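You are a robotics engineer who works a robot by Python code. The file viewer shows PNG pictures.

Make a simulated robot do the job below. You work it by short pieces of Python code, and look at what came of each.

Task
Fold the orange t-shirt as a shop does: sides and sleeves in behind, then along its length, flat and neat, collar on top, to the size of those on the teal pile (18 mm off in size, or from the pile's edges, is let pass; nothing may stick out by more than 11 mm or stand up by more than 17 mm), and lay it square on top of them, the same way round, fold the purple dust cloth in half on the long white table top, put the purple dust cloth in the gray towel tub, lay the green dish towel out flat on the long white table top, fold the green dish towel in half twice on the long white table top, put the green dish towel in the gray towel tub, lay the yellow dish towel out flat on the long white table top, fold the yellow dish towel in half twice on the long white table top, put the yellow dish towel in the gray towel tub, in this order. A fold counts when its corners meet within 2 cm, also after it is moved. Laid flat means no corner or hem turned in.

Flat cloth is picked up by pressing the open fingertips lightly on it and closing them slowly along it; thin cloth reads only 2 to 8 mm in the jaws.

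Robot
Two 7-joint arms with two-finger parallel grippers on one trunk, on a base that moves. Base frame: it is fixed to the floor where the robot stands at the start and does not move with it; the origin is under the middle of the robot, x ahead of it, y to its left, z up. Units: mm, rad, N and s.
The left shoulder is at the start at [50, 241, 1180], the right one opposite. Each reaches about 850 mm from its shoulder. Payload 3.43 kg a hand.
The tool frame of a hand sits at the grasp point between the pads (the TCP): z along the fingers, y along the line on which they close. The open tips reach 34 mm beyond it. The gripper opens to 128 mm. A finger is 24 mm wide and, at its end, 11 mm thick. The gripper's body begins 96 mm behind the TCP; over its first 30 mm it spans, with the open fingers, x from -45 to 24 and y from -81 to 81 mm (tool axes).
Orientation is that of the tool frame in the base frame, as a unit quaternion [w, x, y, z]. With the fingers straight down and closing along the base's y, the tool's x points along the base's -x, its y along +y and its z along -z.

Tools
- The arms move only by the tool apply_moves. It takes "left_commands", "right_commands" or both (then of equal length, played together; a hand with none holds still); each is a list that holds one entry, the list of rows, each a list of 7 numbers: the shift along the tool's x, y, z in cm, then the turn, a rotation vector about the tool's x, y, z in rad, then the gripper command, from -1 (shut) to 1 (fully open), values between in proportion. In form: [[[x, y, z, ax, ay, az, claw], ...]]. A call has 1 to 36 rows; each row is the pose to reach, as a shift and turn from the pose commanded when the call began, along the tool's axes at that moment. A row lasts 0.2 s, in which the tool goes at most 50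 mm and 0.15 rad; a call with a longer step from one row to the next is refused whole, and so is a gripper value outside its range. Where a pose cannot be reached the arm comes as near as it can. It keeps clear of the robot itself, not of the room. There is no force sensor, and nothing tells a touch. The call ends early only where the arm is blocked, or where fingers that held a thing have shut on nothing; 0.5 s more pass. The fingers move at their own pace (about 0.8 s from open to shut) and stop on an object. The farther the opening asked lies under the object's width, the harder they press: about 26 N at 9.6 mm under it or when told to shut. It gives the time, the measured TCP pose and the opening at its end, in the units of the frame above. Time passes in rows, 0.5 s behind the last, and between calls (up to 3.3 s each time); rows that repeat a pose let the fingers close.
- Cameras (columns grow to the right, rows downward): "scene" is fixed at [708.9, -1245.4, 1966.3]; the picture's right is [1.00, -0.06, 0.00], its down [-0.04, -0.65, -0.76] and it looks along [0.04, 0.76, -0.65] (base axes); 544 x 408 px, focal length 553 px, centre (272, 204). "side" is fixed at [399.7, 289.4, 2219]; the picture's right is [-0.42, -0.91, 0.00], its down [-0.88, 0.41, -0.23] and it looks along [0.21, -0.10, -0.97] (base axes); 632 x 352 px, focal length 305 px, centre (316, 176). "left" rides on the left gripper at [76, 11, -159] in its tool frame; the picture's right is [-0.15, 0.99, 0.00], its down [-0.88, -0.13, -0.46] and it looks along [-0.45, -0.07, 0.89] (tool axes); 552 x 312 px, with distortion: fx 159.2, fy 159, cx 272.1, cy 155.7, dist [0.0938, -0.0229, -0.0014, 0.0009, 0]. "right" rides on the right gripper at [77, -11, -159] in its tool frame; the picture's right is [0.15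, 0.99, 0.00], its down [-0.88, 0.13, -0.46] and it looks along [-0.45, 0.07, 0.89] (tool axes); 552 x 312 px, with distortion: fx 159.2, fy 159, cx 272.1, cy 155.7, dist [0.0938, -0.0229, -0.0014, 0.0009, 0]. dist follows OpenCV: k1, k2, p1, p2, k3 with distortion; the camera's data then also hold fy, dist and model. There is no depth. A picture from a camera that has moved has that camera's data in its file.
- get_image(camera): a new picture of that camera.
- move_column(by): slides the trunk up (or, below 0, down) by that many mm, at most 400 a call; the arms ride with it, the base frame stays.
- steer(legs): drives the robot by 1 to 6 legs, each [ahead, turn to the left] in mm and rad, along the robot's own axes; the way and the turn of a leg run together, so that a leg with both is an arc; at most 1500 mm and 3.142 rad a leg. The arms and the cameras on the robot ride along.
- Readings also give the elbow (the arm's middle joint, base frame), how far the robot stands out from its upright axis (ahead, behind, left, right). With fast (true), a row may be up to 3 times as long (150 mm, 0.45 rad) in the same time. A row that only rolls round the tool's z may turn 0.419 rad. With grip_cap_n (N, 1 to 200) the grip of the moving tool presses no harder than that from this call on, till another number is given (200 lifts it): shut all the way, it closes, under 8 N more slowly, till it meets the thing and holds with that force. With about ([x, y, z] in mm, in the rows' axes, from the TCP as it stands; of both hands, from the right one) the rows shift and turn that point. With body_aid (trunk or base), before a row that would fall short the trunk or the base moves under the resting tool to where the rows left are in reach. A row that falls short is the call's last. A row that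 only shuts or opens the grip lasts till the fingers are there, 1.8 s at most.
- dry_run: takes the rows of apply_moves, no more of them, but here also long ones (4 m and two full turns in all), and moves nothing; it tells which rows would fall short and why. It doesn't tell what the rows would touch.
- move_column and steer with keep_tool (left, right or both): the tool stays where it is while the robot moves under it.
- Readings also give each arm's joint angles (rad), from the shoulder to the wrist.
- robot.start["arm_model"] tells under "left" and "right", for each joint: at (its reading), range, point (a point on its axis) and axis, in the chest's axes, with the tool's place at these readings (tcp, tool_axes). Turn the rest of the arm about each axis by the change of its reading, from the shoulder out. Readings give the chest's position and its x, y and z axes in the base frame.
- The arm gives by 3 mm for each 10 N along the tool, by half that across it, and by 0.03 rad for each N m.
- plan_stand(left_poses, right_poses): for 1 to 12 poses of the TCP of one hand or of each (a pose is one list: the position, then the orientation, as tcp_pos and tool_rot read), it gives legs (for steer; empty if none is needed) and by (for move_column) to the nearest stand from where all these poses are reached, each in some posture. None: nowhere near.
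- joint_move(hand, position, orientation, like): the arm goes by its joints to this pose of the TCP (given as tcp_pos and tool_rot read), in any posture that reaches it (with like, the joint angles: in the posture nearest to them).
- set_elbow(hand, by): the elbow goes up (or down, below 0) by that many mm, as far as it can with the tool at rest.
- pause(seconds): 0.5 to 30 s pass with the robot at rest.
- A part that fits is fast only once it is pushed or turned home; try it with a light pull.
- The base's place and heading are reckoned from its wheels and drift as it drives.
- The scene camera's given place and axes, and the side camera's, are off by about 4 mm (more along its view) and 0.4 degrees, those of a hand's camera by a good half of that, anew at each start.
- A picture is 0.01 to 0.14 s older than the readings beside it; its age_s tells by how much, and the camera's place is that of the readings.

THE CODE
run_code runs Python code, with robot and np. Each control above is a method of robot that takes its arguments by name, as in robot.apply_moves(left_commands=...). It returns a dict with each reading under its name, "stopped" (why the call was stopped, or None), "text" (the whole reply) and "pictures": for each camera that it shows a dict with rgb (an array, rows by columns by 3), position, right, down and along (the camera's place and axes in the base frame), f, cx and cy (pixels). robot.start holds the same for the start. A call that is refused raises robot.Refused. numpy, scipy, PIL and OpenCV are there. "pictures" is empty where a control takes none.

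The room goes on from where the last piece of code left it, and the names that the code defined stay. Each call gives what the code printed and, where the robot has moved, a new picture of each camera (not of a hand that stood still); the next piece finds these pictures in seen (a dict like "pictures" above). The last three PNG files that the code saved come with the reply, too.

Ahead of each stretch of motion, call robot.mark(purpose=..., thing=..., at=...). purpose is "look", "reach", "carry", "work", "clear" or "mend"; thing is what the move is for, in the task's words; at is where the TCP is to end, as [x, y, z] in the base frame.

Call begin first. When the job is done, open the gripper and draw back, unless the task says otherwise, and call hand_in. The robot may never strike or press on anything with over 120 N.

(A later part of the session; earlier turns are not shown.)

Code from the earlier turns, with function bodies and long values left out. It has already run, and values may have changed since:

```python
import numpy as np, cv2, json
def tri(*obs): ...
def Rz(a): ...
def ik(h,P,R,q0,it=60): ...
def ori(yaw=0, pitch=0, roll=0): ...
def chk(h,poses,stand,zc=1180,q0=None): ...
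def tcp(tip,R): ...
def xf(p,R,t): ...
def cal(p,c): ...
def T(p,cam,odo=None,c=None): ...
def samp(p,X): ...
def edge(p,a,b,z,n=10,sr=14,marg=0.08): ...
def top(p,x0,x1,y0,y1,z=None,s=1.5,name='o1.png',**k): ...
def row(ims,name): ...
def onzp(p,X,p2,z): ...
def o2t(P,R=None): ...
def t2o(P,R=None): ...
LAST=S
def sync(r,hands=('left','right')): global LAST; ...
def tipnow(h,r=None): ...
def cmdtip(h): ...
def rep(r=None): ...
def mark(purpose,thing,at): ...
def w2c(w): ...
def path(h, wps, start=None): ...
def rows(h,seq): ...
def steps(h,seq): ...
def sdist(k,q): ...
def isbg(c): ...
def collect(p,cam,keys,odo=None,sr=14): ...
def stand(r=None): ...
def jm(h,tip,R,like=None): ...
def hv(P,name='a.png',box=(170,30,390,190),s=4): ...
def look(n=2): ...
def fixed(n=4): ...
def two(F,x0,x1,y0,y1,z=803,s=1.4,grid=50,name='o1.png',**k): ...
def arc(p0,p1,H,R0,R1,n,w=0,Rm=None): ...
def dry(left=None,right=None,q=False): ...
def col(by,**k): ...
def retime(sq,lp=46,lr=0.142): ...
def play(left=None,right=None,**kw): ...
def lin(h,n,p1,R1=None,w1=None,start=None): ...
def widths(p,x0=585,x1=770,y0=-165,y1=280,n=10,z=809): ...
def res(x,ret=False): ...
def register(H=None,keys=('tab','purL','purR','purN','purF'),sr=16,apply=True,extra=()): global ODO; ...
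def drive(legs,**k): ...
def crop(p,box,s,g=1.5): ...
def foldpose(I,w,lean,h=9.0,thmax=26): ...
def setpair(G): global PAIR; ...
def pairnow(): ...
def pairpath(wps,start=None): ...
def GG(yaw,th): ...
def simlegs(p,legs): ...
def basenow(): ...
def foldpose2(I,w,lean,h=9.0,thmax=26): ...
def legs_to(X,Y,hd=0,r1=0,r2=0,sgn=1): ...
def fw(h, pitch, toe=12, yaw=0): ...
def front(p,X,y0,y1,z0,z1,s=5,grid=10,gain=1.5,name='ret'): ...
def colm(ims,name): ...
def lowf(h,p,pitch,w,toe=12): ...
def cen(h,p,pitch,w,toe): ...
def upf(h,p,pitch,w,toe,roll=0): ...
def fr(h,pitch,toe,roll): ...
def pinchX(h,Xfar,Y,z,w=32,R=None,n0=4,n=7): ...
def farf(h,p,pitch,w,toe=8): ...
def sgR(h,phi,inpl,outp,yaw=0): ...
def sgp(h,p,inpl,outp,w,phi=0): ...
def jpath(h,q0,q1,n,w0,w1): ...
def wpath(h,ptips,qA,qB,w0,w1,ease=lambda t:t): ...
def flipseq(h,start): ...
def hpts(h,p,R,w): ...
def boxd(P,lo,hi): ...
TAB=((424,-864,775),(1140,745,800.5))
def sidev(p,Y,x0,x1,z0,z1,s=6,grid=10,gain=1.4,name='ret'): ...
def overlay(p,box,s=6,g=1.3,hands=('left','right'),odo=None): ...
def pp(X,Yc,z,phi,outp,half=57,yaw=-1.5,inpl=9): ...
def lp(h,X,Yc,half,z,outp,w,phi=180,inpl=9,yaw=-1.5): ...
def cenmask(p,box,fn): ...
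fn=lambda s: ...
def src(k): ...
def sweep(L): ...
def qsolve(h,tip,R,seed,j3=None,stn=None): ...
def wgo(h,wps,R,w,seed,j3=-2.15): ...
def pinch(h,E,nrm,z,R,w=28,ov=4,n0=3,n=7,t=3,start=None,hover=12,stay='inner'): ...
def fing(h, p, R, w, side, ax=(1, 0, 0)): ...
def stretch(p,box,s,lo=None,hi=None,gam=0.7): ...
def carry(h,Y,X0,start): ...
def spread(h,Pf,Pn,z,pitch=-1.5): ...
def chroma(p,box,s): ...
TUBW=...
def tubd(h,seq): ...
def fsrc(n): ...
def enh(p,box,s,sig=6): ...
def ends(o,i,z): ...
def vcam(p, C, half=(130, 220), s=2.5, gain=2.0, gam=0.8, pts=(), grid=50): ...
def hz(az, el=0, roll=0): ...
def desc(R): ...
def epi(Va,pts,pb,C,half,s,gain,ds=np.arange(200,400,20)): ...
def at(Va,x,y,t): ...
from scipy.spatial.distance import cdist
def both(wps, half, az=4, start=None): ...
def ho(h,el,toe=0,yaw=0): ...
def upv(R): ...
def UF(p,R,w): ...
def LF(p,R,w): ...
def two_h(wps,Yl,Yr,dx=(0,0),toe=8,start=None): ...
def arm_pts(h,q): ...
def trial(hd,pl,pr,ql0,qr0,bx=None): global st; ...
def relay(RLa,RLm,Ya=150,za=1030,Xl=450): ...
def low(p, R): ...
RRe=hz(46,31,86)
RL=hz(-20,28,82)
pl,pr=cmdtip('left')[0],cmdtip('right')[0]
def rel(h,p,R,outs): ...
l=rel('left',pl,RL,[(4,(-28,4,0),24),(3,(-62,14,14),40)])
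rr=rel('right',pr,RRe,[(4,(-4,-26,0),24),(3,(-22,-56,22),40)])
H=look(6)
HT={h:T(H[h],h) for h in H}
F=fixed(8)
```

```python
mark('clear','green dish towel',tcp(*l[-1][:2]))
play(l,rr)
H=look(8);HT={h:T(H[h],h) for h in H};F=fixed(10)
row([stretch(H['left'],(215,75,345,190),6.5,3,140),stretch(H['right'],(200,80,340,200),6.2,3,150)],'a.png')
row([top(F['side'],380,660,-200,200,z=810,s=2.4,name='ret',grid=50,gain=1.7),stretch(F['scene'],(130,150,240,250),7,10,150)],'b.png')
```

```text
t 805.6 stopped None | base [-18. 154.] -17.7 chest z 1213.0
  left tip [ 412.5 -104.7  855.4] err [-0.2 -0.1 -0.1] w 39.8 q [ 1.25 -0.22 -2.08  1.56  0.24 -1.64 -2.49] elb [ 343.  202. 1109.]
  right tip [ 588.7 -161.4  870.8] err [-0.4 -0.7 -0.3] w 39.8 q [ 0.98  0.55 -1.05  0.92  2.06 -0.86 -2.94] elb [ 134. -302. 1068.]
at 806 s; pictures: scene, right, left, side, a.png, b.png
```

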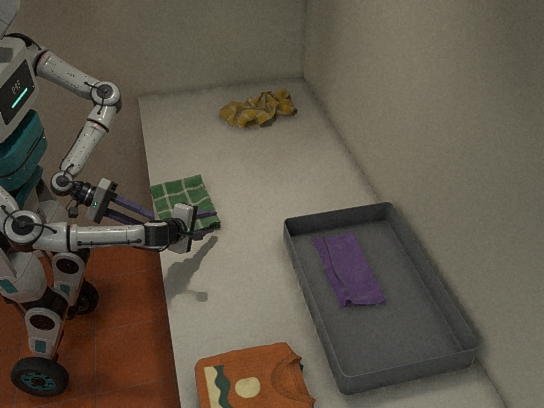

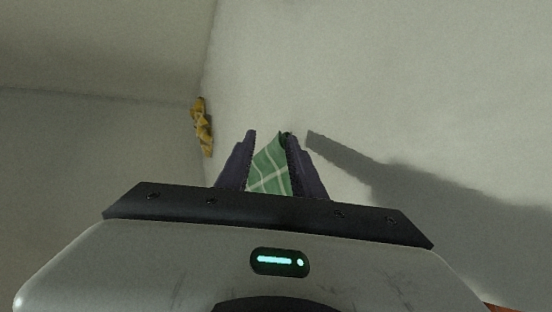

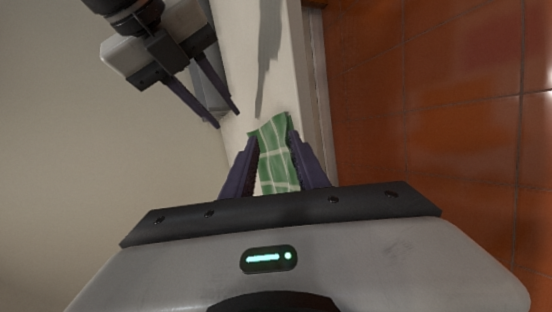

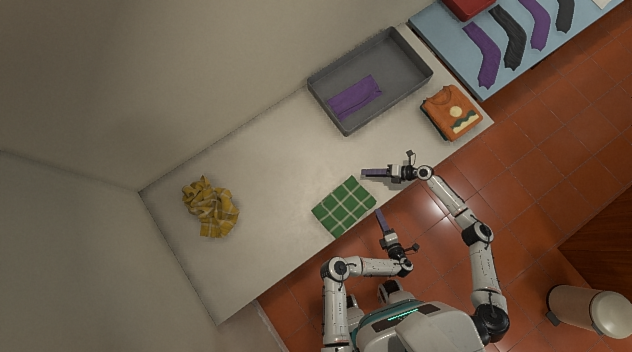

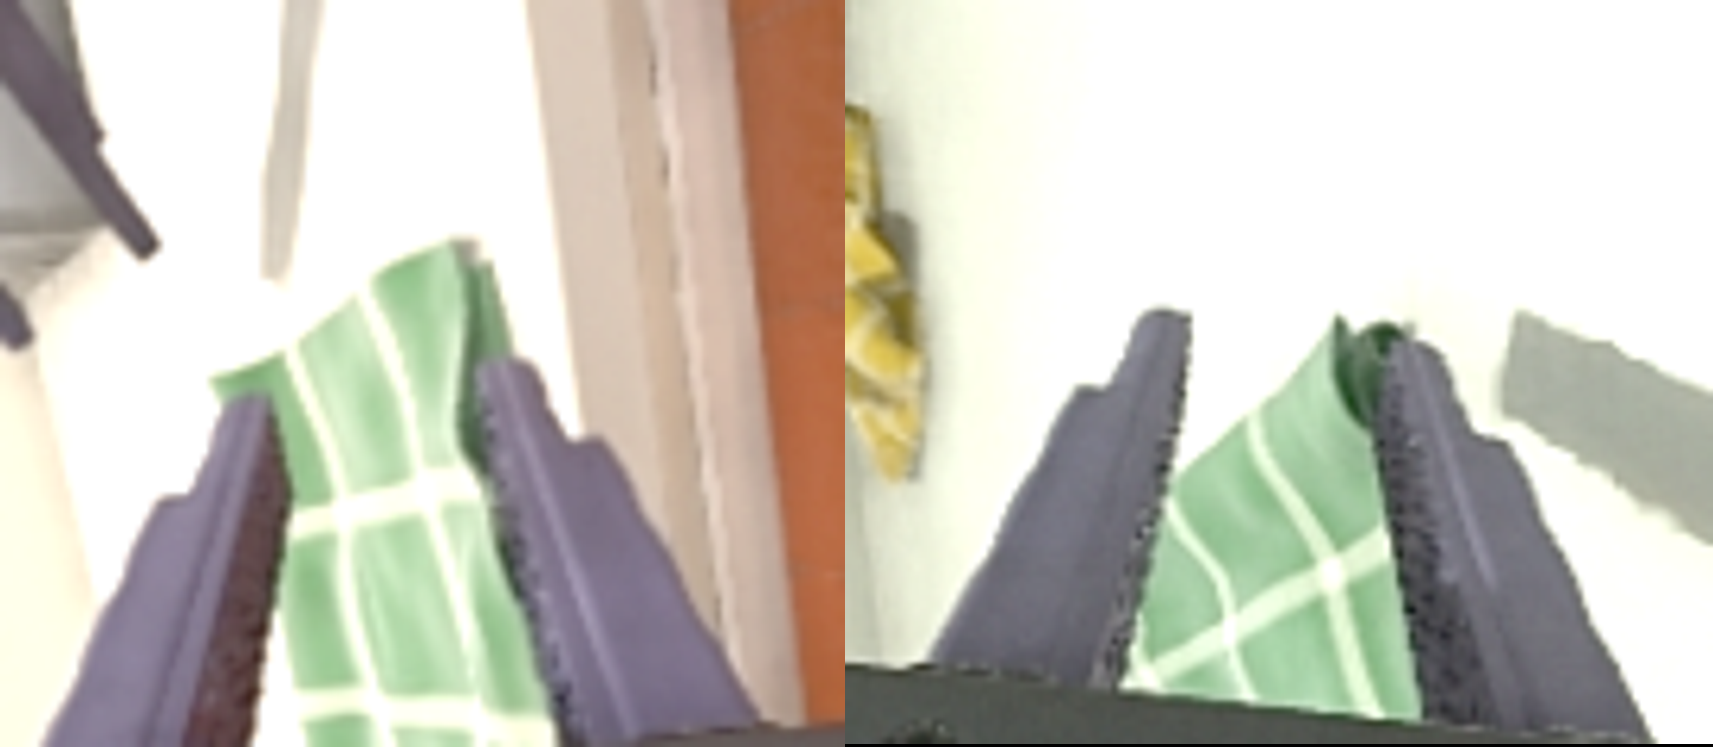

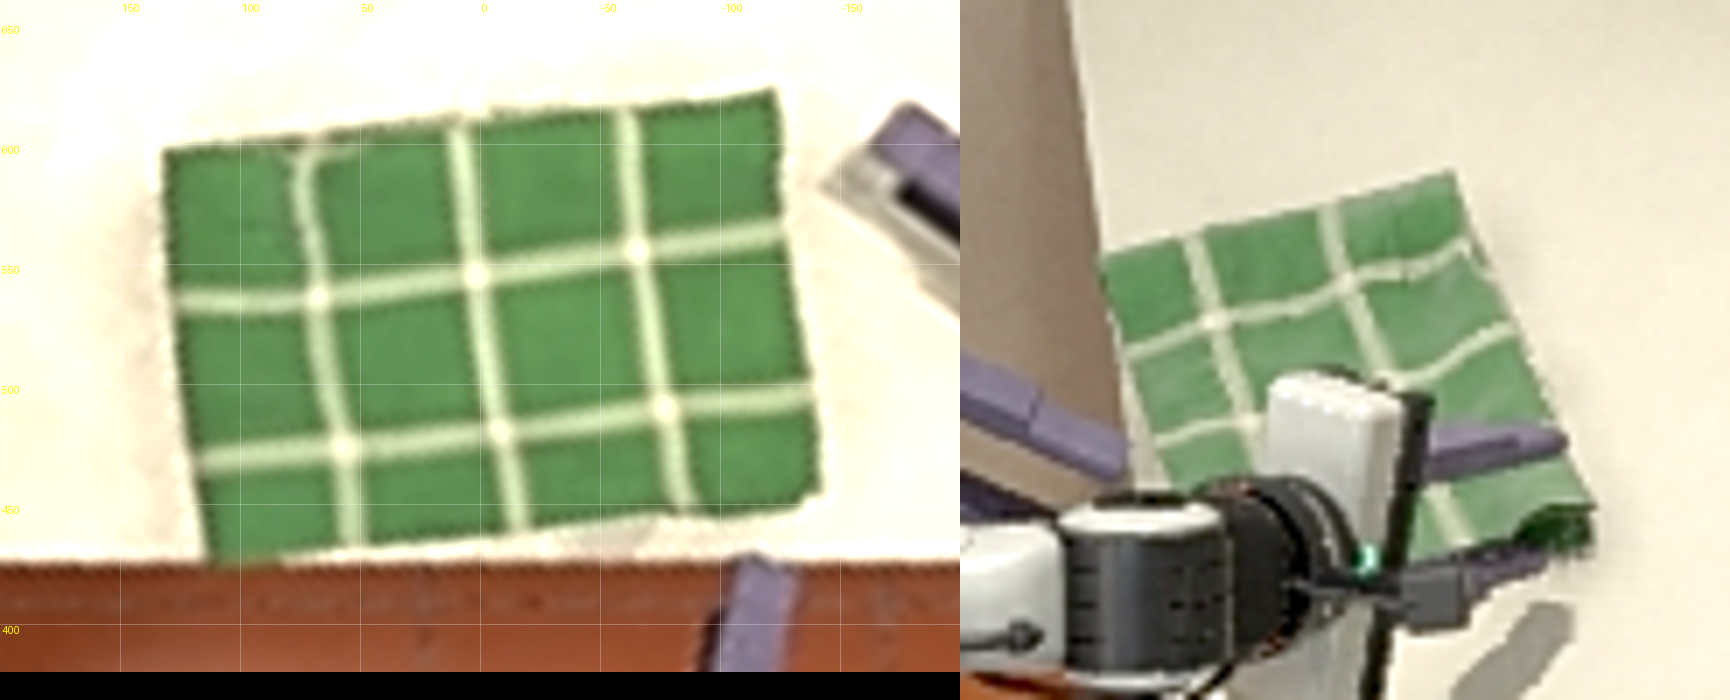

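```python
H=look(14);HT={h:T(H[h],h) for h in H};F=fixed(14)
C=(452,-135,808)
V={k:vcam(p,C,half=(40,36),s=11,gain=g) for k,p,g in(('left',HT['left'],1.9),('side',F['side'],1.7),('scene',F['scene'],2.2))}
row([V[k][0] for k in ('left','side')],'a.png')
C2=(612,-121,815)
V2={k:vcam(p,C2,half=(40,36),s=8,gain=g) for k,p,g in(('right',HT['right'],1.7),('scene',F['scene'],2.2),('side',F['side'],1.7))}
row([V2[k][0] for k in V2],'b.png')
```

```text
at 806 s; pictures: a.png, b.png
```

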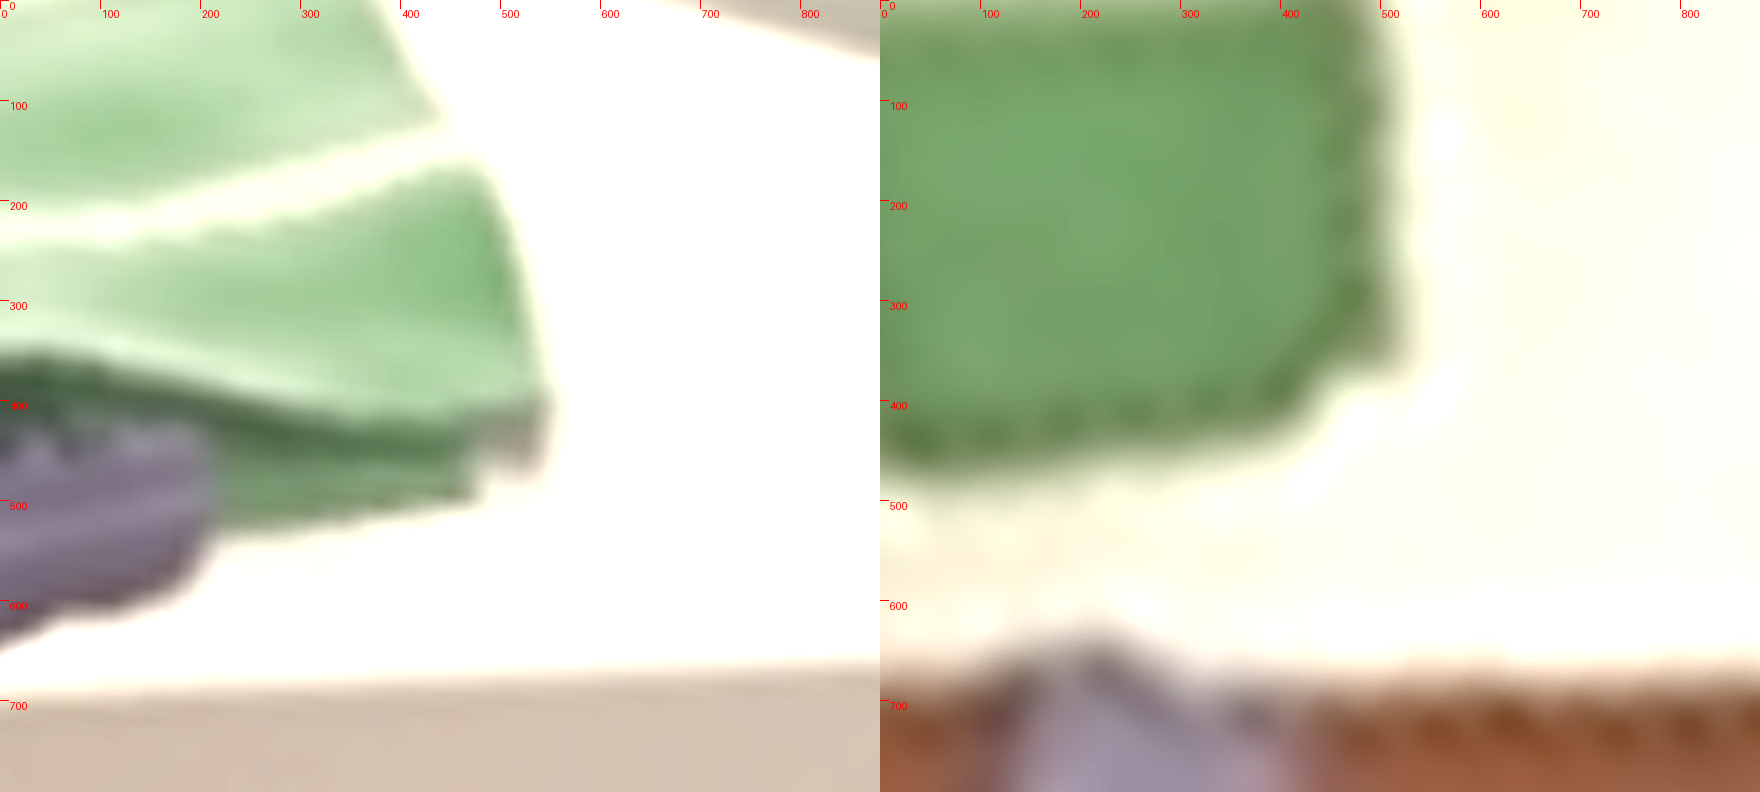

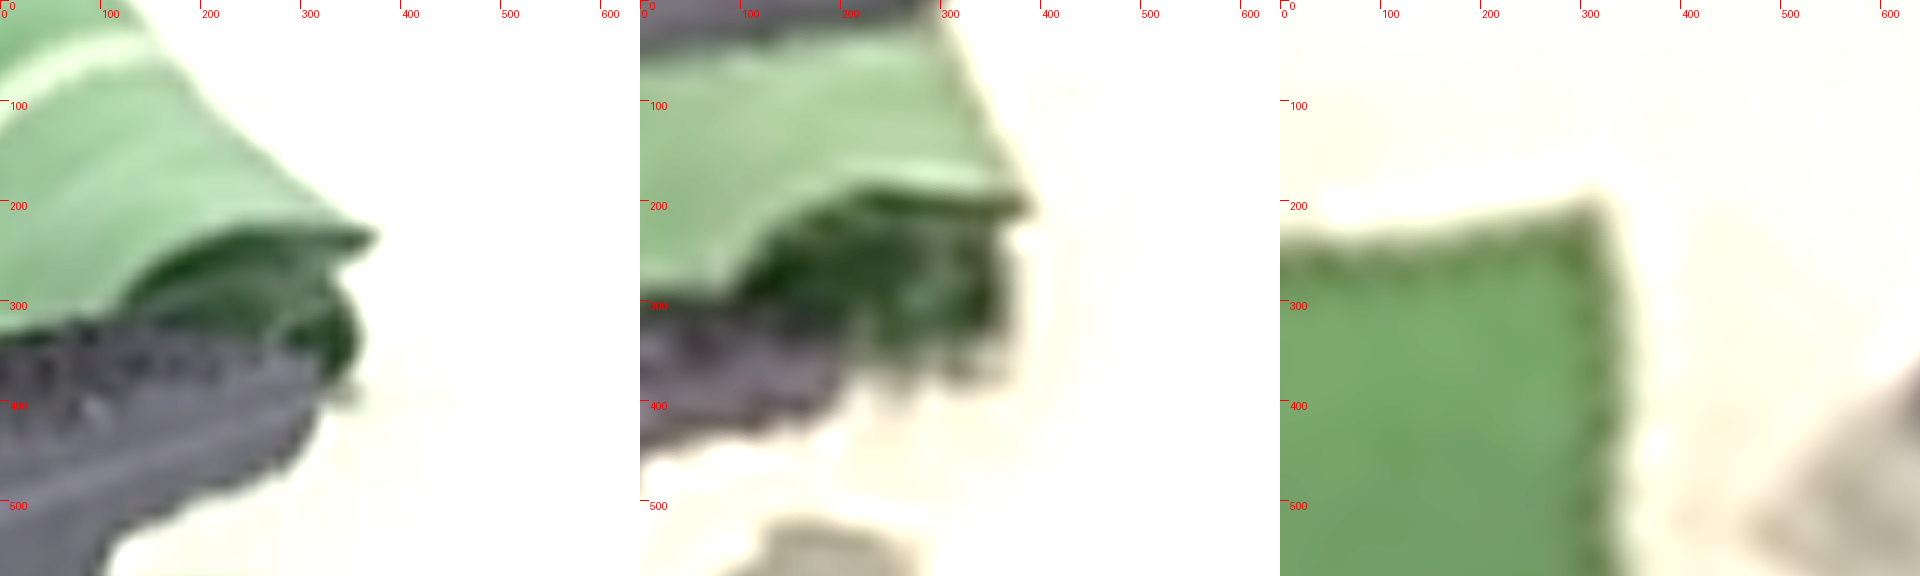

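```python
a,e=tri(V['left'][1](548,402),V['side'][1](528,365));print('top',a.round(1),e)
b,e=tri(V['left'][1](480,497),V['side'][1](428,432));print('low',b.round(1),e,np.linalg.norm(a-b))
c,e=tri(V2['right'][1](380,235),V2['side'][1](322,197),V2['scene'][1](395,208));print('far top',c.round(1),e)
d,e=tri(V2['right'][1](364,340),V2['scene'][1](372,300));print('far low',d.round(1),e,np.linalg.norm(c-d))
st,zc=stand()
for ro in(90,-90):
    for az in(-4,-14):
        R=hz(az,28,ro);R2=hz(az,20,ro)
        print(ro,az);_=chk('left',[(tcp(*UF((452,92,804),R,84)[:2]),R),(tcp(*LF((417,92,780),R2,56)[:2]),R2)],st,zc,LAST['left_joint angles'] if ro>0 else [1.2,-0.2,-2.1,1.5,0.2,-1.6,0.6])
for ro in(90,):
    R=hz(4,28,ro);R2=hz(4,20,ro)
    _=chk('right',[(tcp(*UF((480,-120,804),R,84)[:2]),R),(tcp(*LF((417,-120,780),R2,56)[:2]),R2)],st,zc,LAST['right_joint angles'])
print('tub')
for ro in(90,-90):
    _=chk('left',[(tcp(p,R),R) for p,R in(((1075,-475,985),hz(-4,35,ro)),((955,-475,814),hz(-4,57,ro)))],(244,-580,0),zc,[1.2,0.2,-1.8,1.2,0.2,-1.,-2.0 if ro>0 else 1.0])
_=chk('right',[(tcp(p,R),R) for p,R in(((1075,-690,985),hz(4,35,90)),((955,-690,814),hz(4,57,90)))],(244,-580,0),zc,[1.2,0.2,-1.8,1.2,0.2,-1.,-1.0])
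print(fsrc('tubd'),fsrc('hpts'),TUBW)
```

```text
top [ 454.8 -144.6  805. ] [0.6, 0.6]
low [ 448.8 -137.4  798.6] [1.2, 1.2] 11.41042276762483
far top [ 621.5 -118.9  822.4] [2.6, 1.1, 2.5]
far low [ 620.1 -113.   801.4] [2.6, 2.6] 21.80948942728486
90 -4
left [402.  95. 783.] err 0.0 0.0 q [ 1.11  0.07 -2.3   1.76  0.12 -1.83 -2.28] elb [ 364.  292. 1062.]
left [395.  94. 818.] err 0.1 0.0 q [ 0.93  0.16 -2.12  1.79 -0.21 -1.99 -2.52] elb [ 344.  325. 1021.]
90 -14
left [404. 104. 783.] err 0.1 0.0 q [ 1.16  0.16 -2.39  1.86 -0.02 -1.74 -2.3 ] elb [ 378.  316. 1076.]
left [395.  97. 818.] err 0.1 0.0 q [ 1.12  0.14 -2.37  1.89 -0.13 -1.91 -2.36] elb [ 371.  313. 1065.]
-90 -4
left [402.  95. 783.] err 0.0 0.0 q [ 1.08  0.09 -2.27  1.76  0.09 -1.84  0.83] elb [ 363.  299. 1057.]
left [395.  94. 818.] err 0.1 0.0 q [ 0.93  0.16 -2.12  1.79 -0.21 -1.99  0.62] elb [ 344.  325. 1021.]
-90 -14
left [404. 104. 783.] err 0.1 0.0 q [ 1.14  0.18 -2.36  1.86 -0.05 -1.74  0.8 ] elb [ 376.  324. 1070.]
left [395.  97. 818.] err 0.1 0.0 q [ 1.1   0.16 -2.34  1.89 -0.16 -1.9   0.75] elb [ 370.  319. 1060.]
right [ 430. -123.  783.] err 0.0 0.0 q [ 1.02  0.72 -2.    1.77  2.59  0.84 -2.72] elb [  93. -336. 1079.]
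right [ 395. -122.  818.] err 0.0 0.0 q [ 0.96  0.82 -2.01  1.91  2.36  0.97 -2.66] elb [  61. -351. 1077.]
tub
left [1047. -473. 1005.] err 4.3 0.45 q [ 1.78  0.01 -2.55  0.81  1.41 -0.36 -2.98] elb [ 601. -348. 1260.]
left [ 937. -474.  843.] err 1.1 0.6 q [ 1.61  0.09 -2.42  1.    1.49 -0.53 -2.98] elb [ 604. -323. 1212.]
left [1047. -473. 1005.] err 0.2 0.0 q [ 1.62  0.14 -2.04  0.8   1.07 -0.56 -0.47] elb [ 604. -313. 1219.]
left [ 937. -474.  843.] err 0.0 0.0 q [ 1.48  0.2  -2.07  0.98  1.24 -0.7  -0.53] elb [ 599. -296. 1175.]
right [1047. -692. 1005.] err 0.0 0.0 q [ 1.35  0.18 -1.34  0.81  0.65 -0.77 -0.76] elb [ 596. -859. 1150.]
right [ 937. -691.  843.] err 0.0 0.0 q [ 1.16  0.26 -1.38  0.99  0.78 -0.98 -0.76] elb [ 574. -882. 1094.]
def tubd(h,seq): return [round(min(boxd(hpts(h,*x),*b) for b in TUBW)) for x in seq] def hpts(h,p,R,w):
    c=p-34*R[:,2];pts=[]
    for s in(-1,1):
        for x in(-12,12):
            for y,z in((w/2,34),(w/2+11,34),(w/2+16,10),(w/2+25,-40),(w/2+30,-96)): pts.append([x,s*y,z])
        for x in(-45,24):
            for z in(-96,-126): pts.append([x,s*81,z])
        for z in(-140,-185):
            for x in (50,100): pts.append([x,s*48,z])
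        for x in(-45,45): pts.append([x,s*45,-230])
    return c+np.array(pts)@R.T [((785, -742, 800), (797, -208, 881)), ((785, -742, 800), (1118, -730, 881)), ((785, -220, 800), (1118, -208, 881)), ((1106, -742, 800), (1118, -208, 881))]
at 806 s; pictures: none, as the robot has not moved
```

```python
rr=path('right',[(3,*LF((611,-110,848),RRe,40)),(3,*LF((613,-106,815.5),RRe,40))]);rr+=[rr[-1]]
rr+=path('right',[(3,*LF((600,-118,862),RRe,44))],start=rr[-1])
print([round(float(boxd(hpts('right',*x),*TAB)),1) for x in rr])
RLp=hz(-10,28,-90)
l=path('left',[(4,(400,-40,905),hz(-16,28,50),50),(6,(400,40,925),hz(-12,28,0),60),(12,*UF((440,92,880),RLp,84))])
print([round(float(boxd(hpts('left',*x),*TAB))) for x in l])
n=len(rr)
qb=[1.1,0.7,-2.0,1.8,-0.5,-0.85,0.4]
print(fsrc('wpath'))
```

```text
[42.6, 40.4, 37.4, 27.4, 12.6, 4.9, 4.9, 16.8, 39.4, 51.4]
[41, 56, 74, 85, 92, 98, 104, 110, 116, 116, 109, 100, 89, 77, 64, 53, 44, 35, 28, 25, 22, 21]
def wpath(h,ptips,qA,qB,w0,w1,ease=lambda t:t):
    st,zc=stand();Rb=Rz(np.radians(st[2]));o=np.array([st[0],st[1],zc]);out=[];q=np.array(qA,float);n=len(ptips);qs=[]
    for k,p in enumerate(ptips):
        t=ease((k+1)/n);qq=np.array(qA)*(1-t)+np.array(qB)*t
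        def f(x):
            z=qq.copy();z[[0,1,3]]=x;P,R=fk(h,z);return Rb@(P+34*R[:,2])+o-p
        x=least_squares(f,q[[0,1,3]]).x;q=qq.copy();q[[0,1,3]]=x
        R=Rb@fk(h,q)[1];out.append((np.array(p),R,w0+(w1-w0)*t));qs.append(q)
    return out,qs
at 806 s; pictures: none, as the robot has not moved
```

```python
RRp=hz(8,28,90)
st,zc=stand()
qa=chk('right',[(tcp(*rr[-1][:2]),rr[-1][1])],st,zc,LAST['right_joint angles'])[0]
pe=UF((470,-122,872),RRp,84)[0]
qb,e=qsolve('right',pe,RRp,[1.1,0.7,-2.0,1.8,-0.5,-0.85,0.4],-1.9);print(qb.round(2),e)
pts=[x[0] for x in path('right',[(7,(545,-150,905),None,None),(11,pe,None,None)],start=rr[-1])]
sq,qs=wpath('right',pts,qa,qb,44,84,ease=lambda t:0.5*t+0.5*t*t*(3-2*t));sq[-1]=(pe,RRp,84)
print([desc(x[1]).tolist() for x in sq[::3]],[round(float(boxd(hpts('right',*x),*TAB))) for x in sq])
rr2=rr+sq
l=path('left',[(5,(400,-40,905),hz(-16,28,50),50),(7,(400,40,930),hz(-12,28,0),60),(16,*UF((440,92,885),RLp,84))])
print(len(l),len(rr2),[round(cdist(hpts('left',*a),hpts('right',*b)).min()) for a,b in zip(l,rr2)])
print(dry(l,rr2))
```

```text
right [ 587. -130.  898.] err 0.0 0.0 q [ 1.    0.48 -1.09  0.98  1.97 -0.77 -2.8 ] elb [ 149. -288. 1068.]
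[ 1.08  0.9  -1.9   1.99 -0.41 -0.75  0.19] 9.801706708689109e-15
[[45.2, 33.8, 85.3], [36.9, 43.4, 77.7], [20.2, 46.7, 66.2], [9.1, 42.2, 65.2], [6.3, 36.0, 74.5], [7.1, 30.9, 85.3]] [53, 57, 62, 67, 72, 75, 76, 73, 67, 58, 48, 36, 24, 13, 4, -4, -5, -4]
28 28 [127, 123, 133, 143, 145, 153, 164, 175, 183, 188, 189, 189, 186, 183, 180, 176, 173, 169, 163, 157, 151, 143, 139, 140, 144, 149, 155, 159]
left steps (np.float64(21.1), 0.157) right steps (np.float64(30.9), 0.076) every row is in reach
True
at 806 s; pictures: scene, side
```

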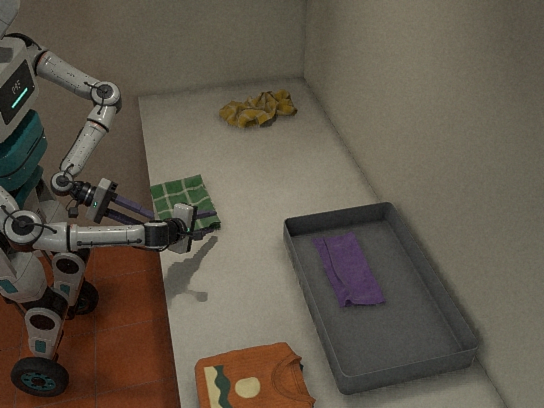

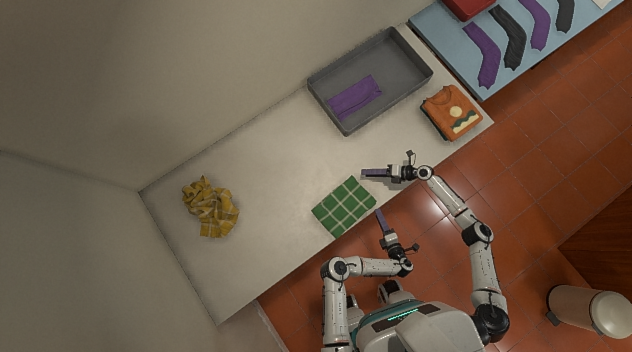

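```python
print(TAB)
RRp=hz(6,34,90);wR=104
pe=UF((470,-122,885),RRp,wR)[0]
qb,e=qsolve('right',pe,RRp,[1.1,0.7,-2.0,1.8,-0.5,-0.85,0.4],-1.9);print(qb.round(2),e)
pts=[x[0] for x in path('right',[(7,(535,-150,912),None,None),(5,(465,-135,888),None,None),(6,pe,None,None)],start=rr[-1])]
sq,qs=wpath('right',pts,qa,qb,44,wR,ease=lambda t:0.5*t+0.5*t*t*(3-2*t));sq[-1]=(pe,RRp,wR)
print([desc(x[1]).tolist() for x in sq[::3]],[round(float(boxd(hpts('right',*x),*TAB))) for x in sq])
rr2=rr+sq
assert min(float(boxd(hpts('right',*x),*TAB)) for x in sq)>7
assert dry(l,rr2)
mark('work','green dish towel fold',tcp(*rr[5][:2]))
play(l[:10],rr2[:10],show=False)
mark('reach','green dish towel near edge',tcp(*rr2[-1][:2]))
play(l[10:],rr2[10:])
H=look(8);HT={h:T(H[h],h) for h in H};F=fixed(10)
row([top(HT[h],405,520,y-60,y+60,z=805,s=6,name='ret',grid=10,gain=2.0) for h,y in(('left',92),('right',-122))],'a.png')
row([top(F['side'],380,660,-200,200,z=810,s=2.4,name='ret',grid=50,gain=1.7),stretch(F['scene'],(130,150,240,250),7,10,150)],'b.png')
```

```text
((424, -864, 775), (1140, 745, 800.5))
[ 1.16  0.91 -1.9   2.07 -0.14 -0.81  0.03] 6.802218936069014e-13
[[45.4, 33.6, 85.6], [38.5, 43.1, 79.2], [23.4, 48.0, 68.9], [12.4, 45.8, 67.2], [7.7, 40.7, 75.2], [6.1, 36.5, 85.3]] [53, 57, 64, 70, 76, 80, 81, 78, 73, 65, 56, 47, 37, 26, 17, 13, 10, 11]
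left steps (np.float64(21.1), 0.157) right steps (np.float64(30.9), 0.079) every row is in reach
t 813.3 stopped None | base [-18. 154.] -17.7 chest z 1213.3
  left tip [419.4  94.4 848. ] err [-1.2 -1.   0.1] w 82.6 q [ 1.14  0.24 -2.13  2.08 -0.02 -1.94  0.6 ] elb [ 380.  342. 1075.]
  right tip [ 440.4 -125.1  840.7] err [-0.7 -0.  -1.2] w 105.0 q [ 0.64  0.92 -1.29  2.07 -0.01 -0.78 -0.41] elb [   7. -354. 1054.]
at 813 s; pictures: scene, right, left, side, a.png, b.png
```

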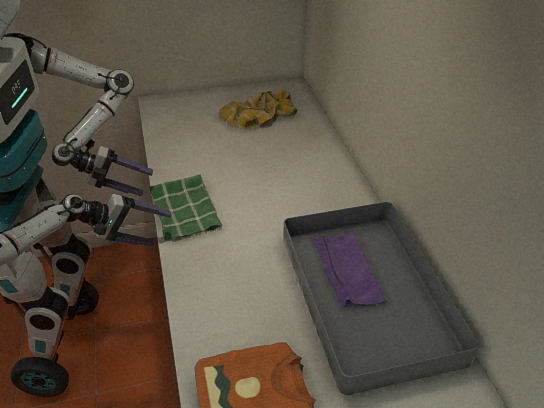

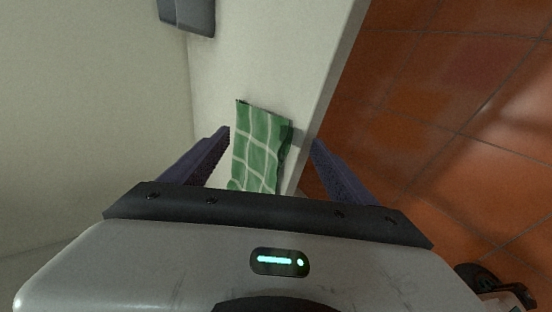

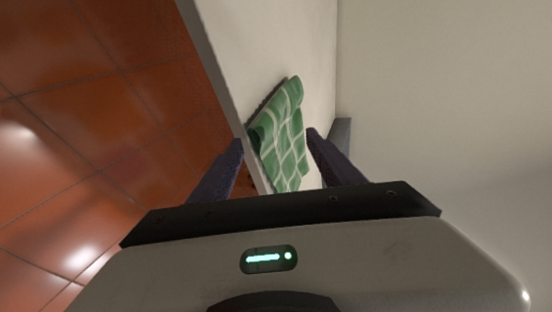

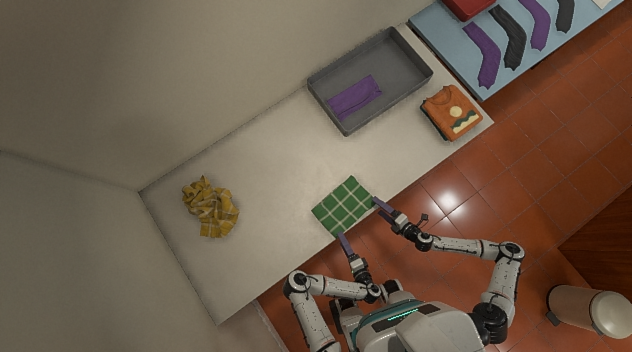

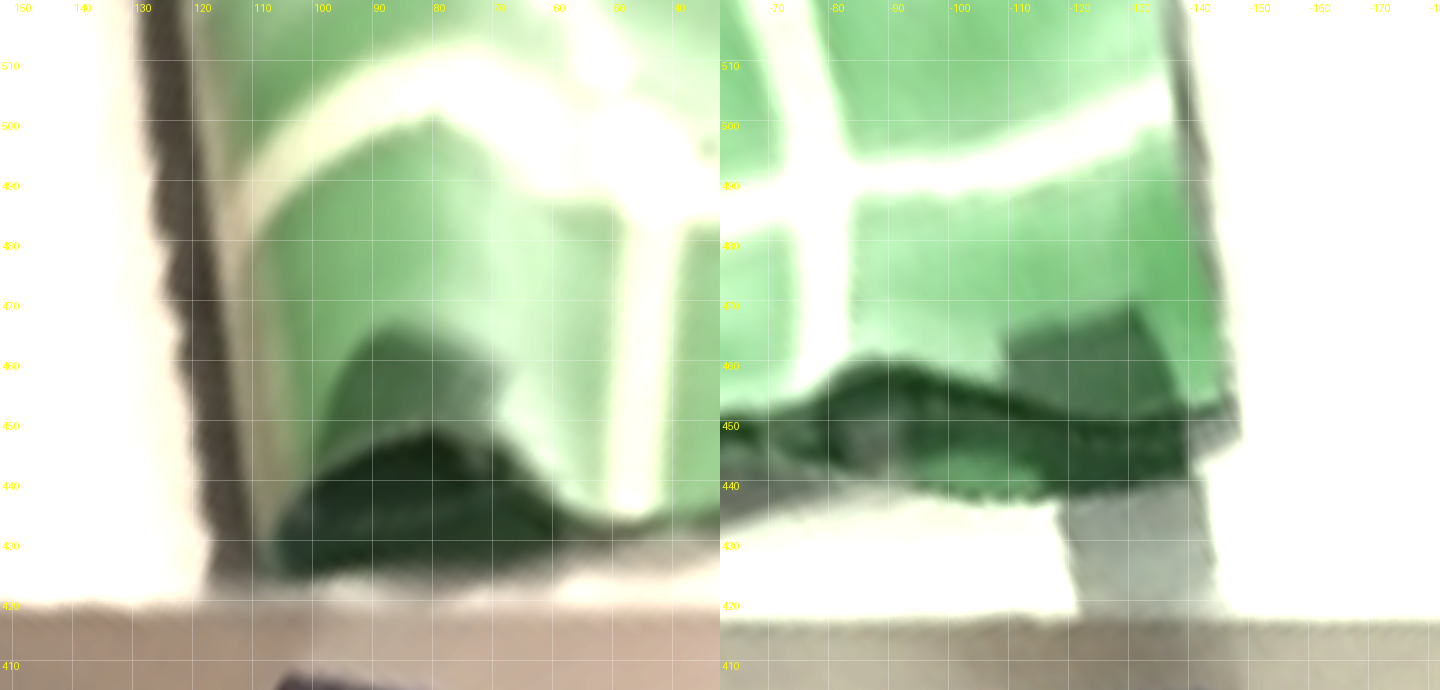

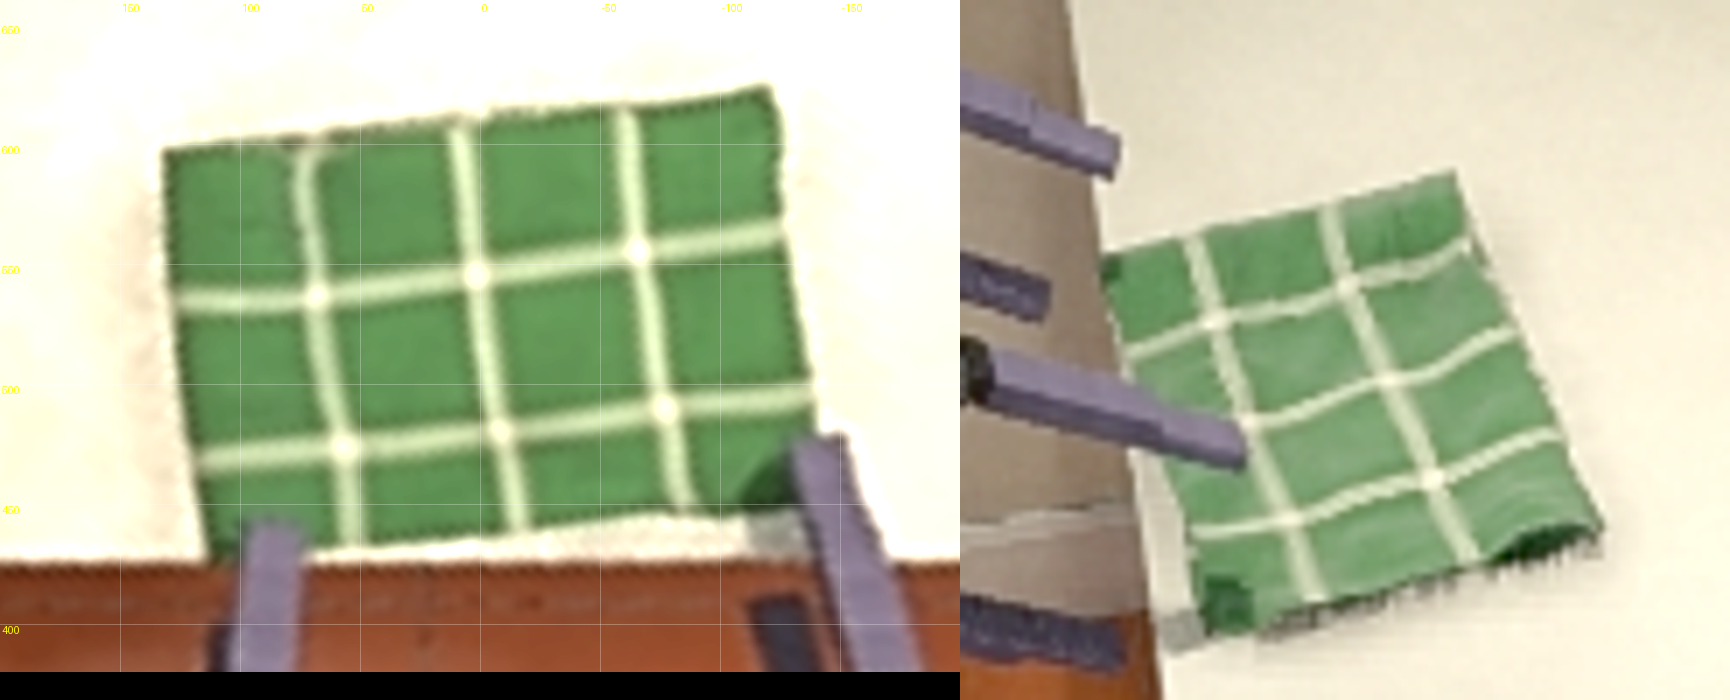

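```python
zp=802.7
l=path('left',[(4,*UF((453,88,832),RLp,84)),(3,*UF((453,88,zp),RLp,84))])
rr=path('right',[(4,*UF((473,-122,826),RRp,wR)),(3,*UF((473,-122,zp),RRp,wR))])
l+=lin('left',6,*UF((427,88.5,zp),RLp,84),start=l[-1]);rr+=lin('right',6,*UF((427,-122.5,zp),RRp,wR),start=rr[-1])
print([round(float(boxd(hpts('left',*x),*TAB)),1) for x in l],[round(float(boxd(hpts('right',*x),*TAB)),1) for x in rr])
assert dry(l,rr)
play(l,rr)
H=look(8);HT={h:T(H[h],h) for h in H};F=fixed(10)
row([stretch(H['left'],(215,80,345,190),6.5,3,140),stretch(H['right'],(190,80,320,190),6.5,3,150)],'a.png')
row([top(F['side'],360,640,-200,200,z=805,s=2.4,name='ret',grid=50,gain=1.7),stretch(F['scene'],(130,160,240,260),7,10,150)],'b.png')
```

```text
[19.2, 14.3, 10.1, 18.8, 18.9, 7.3, 2.2, 2.2, 2.2, 2.2, 2.2, 2.2, 2.2] [10.1, 9.1, 21.9, 25.5, 15.0, 6.0, 2.2, 2.2, 2.2, 2.2, 2.2, 2.2, 2.2]
left steps (np.float64(18.1), 0.0) right steps (np.float64(19.7), 0.0) every row is in reach
t 816.2 stopped None | base [-18. 154.] -17.7 chest z 1212.2
  left tip [408.3  90.7 767.7] err [ 0.7 -1.3  2.1] w 83.5 q [ 0.94  0.2  -2.17  1.83 -0.17 -1.84  0.64] elb [ 347.  339. 1023.]
  right tip [ 398.8 -124.9  760.8] err [0.7 0.7 1.2] w 105.5 q [ 0.39  0.9  -1.26  1.94 -0.36 -0.65 -0.23] elb [ -31. -338. 1022.]
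at 816 s; pictures: scene, right, left, side, a.png, b.png
```

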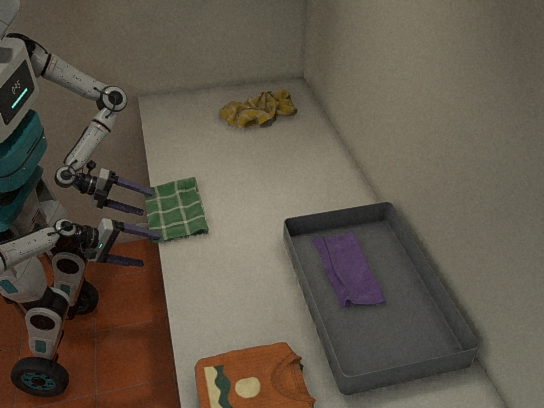

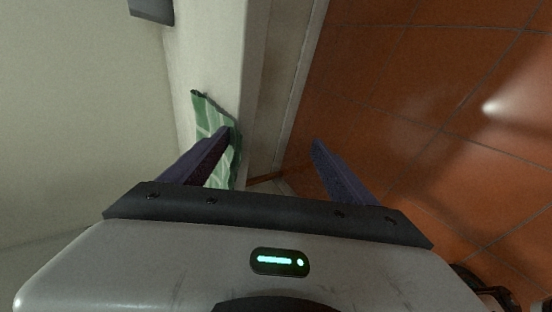

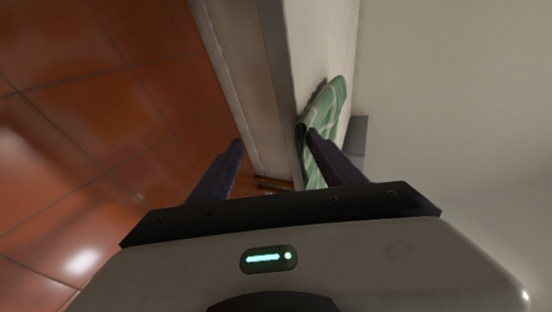

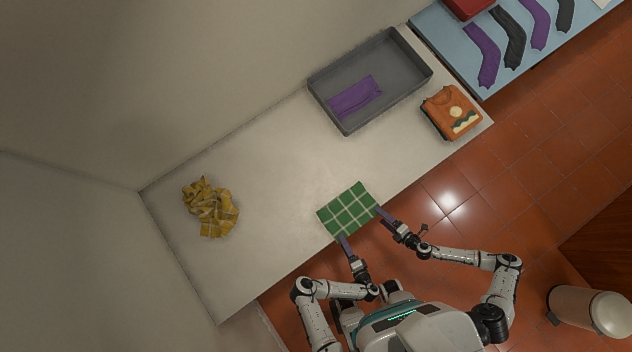

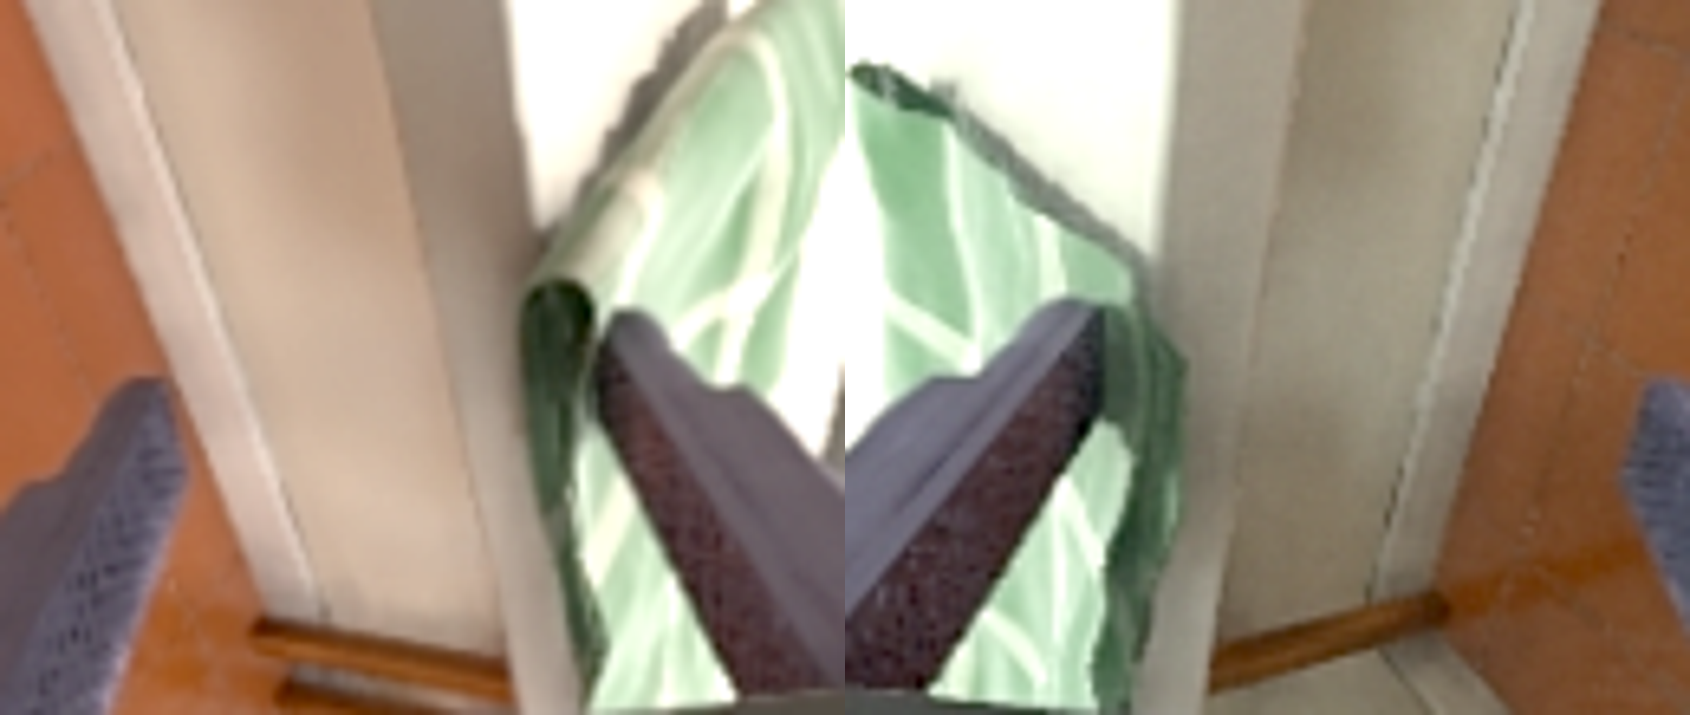

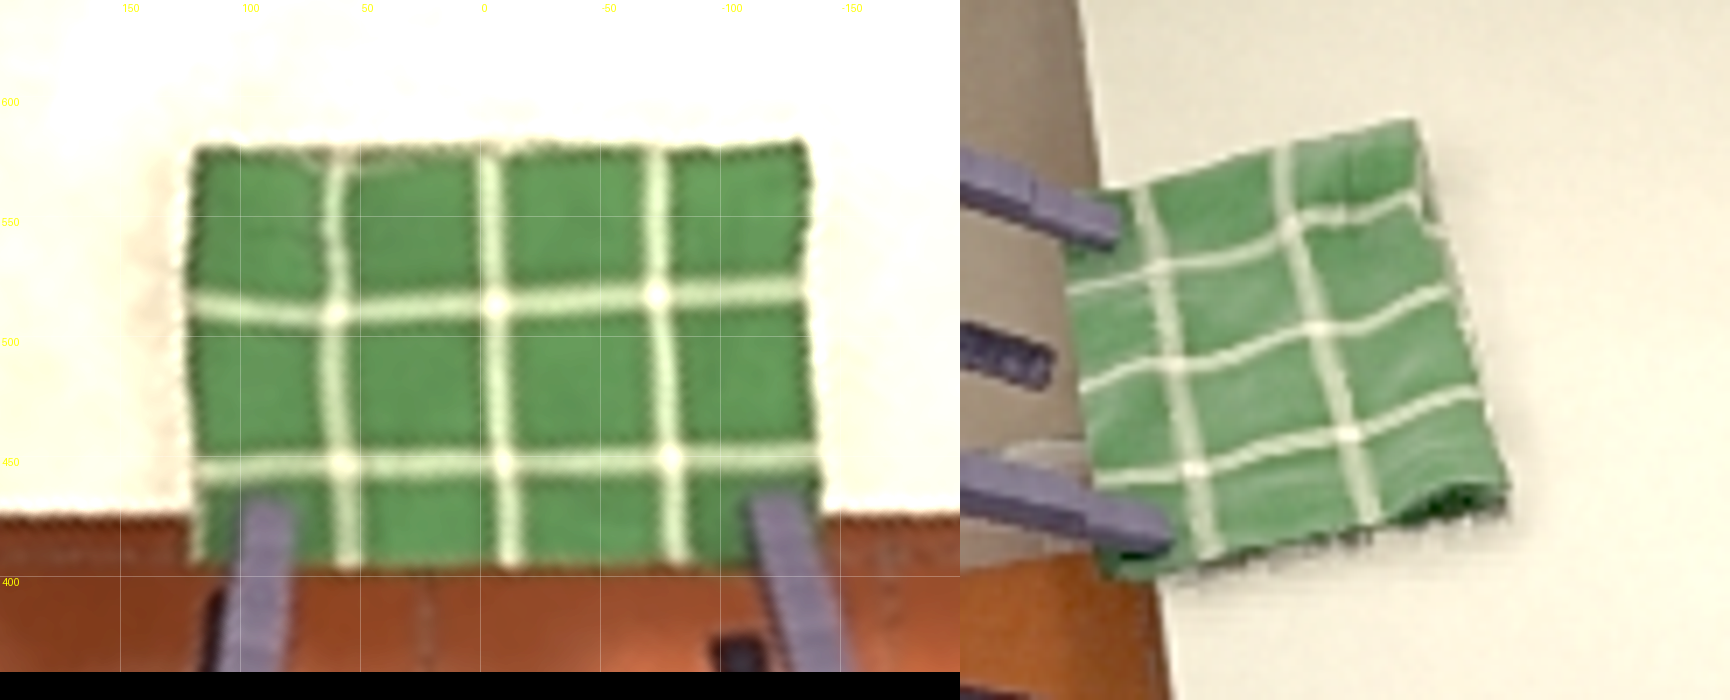

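```python
def scoop(h,y,R0,w0,R1,x=419.0,zt=810):
    s=path(h,[(2,*UF((428,y,821),R0,w0-8)),(5,*LF((x-3,y,778),R1,58))])
    s+=path(h,[(1,*LF((x,y,783),R1,52)),(2,*LF((x,y,796),R1,40)),(3,*LF((x-0.5,y,zt-1),R1,22))],start=s[-1])
    p=s[-1][0];a=LF((x-0.5,y,zt),R1,12);b=LF((x-0.5,y,zt+1),R1,5)
    return s+[(p,R1,12),(a[0],R1,0),(b[0],R1,0),(b[0],R1,0),(b[0],R1,0)]
RL1=hz(-12,22,-90);RR1=hz(5,22,90)
l=scoop('left',88,RLp,84,RL1,x=419);rr=scoop('right',-121,RRp,wR,RR1,x=420.3)
print([round(float(boxd(hpts('left',*x),*TAB)),1) for x in l],'\n',[round(float(boxd(hpts('right',*x),*TAB)),1) for x in rr])
assert dry(l,rr)
mark('reach','green dish towel',tcp(*rr[-1][:2]))
play(l,rr)
H=look(8);HT={h:T(H[h],h) for h in H};F=fixed(10)
row([stretch(H['left'],(225,90,325,180),8,3,130),stretch(H['right'],(220,90,320,180),8,3,140)],'a.png')
row([top(F['side'],360,640,-200,200,z=805,s=2.4,name='ret',grid=50,gain=1.7),stretch(F['scene'],(130,160,240,260),7,10,150)],'b.png')
```

```text
[9.9, 20.5, 24.6, 20.8, 13.3, 7.9, 5.5, 2.5, 2.2, 2.5, 3.0, 6.0, 7.0, 6.0, 6.9, 6.7, 6.7, 6.7] 
 [9.6, 20.5, 24.8, 29.1, 20.8, 10.3, 5.7, 2.7, 2.4, 2.7, 3.1, 6.1, 7.3, 6.1, 7.0, 6.8, 6.8, 6.8]
left steps (np.float64(12.5), 0.033) right steps (np.float64(12.8), 0.062) every row is in reach
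t 820.6 stopped None | base [-18. 154.] -17.7 chest z 1213.1
  left tip [418.9  87.3 814. ] err [-0.5 -0.5  0.6] w 4.3 q [ 0.89  0.29 -2.05  1.92 -0.37 -1.87  0.46] elb [ 342.  368. 1015.]
  right tip [ 420.3 -121.1  812.4] err [-0.4 -0.2 -1. ] w 4.3 q [ 0.27  0.87 -1.13  1.96 -0.68 -0.62 -0.06] elb [ -49. -327. 1009.]
at 821 s; pictures: scene, right, left, side, a.png, b.png
```

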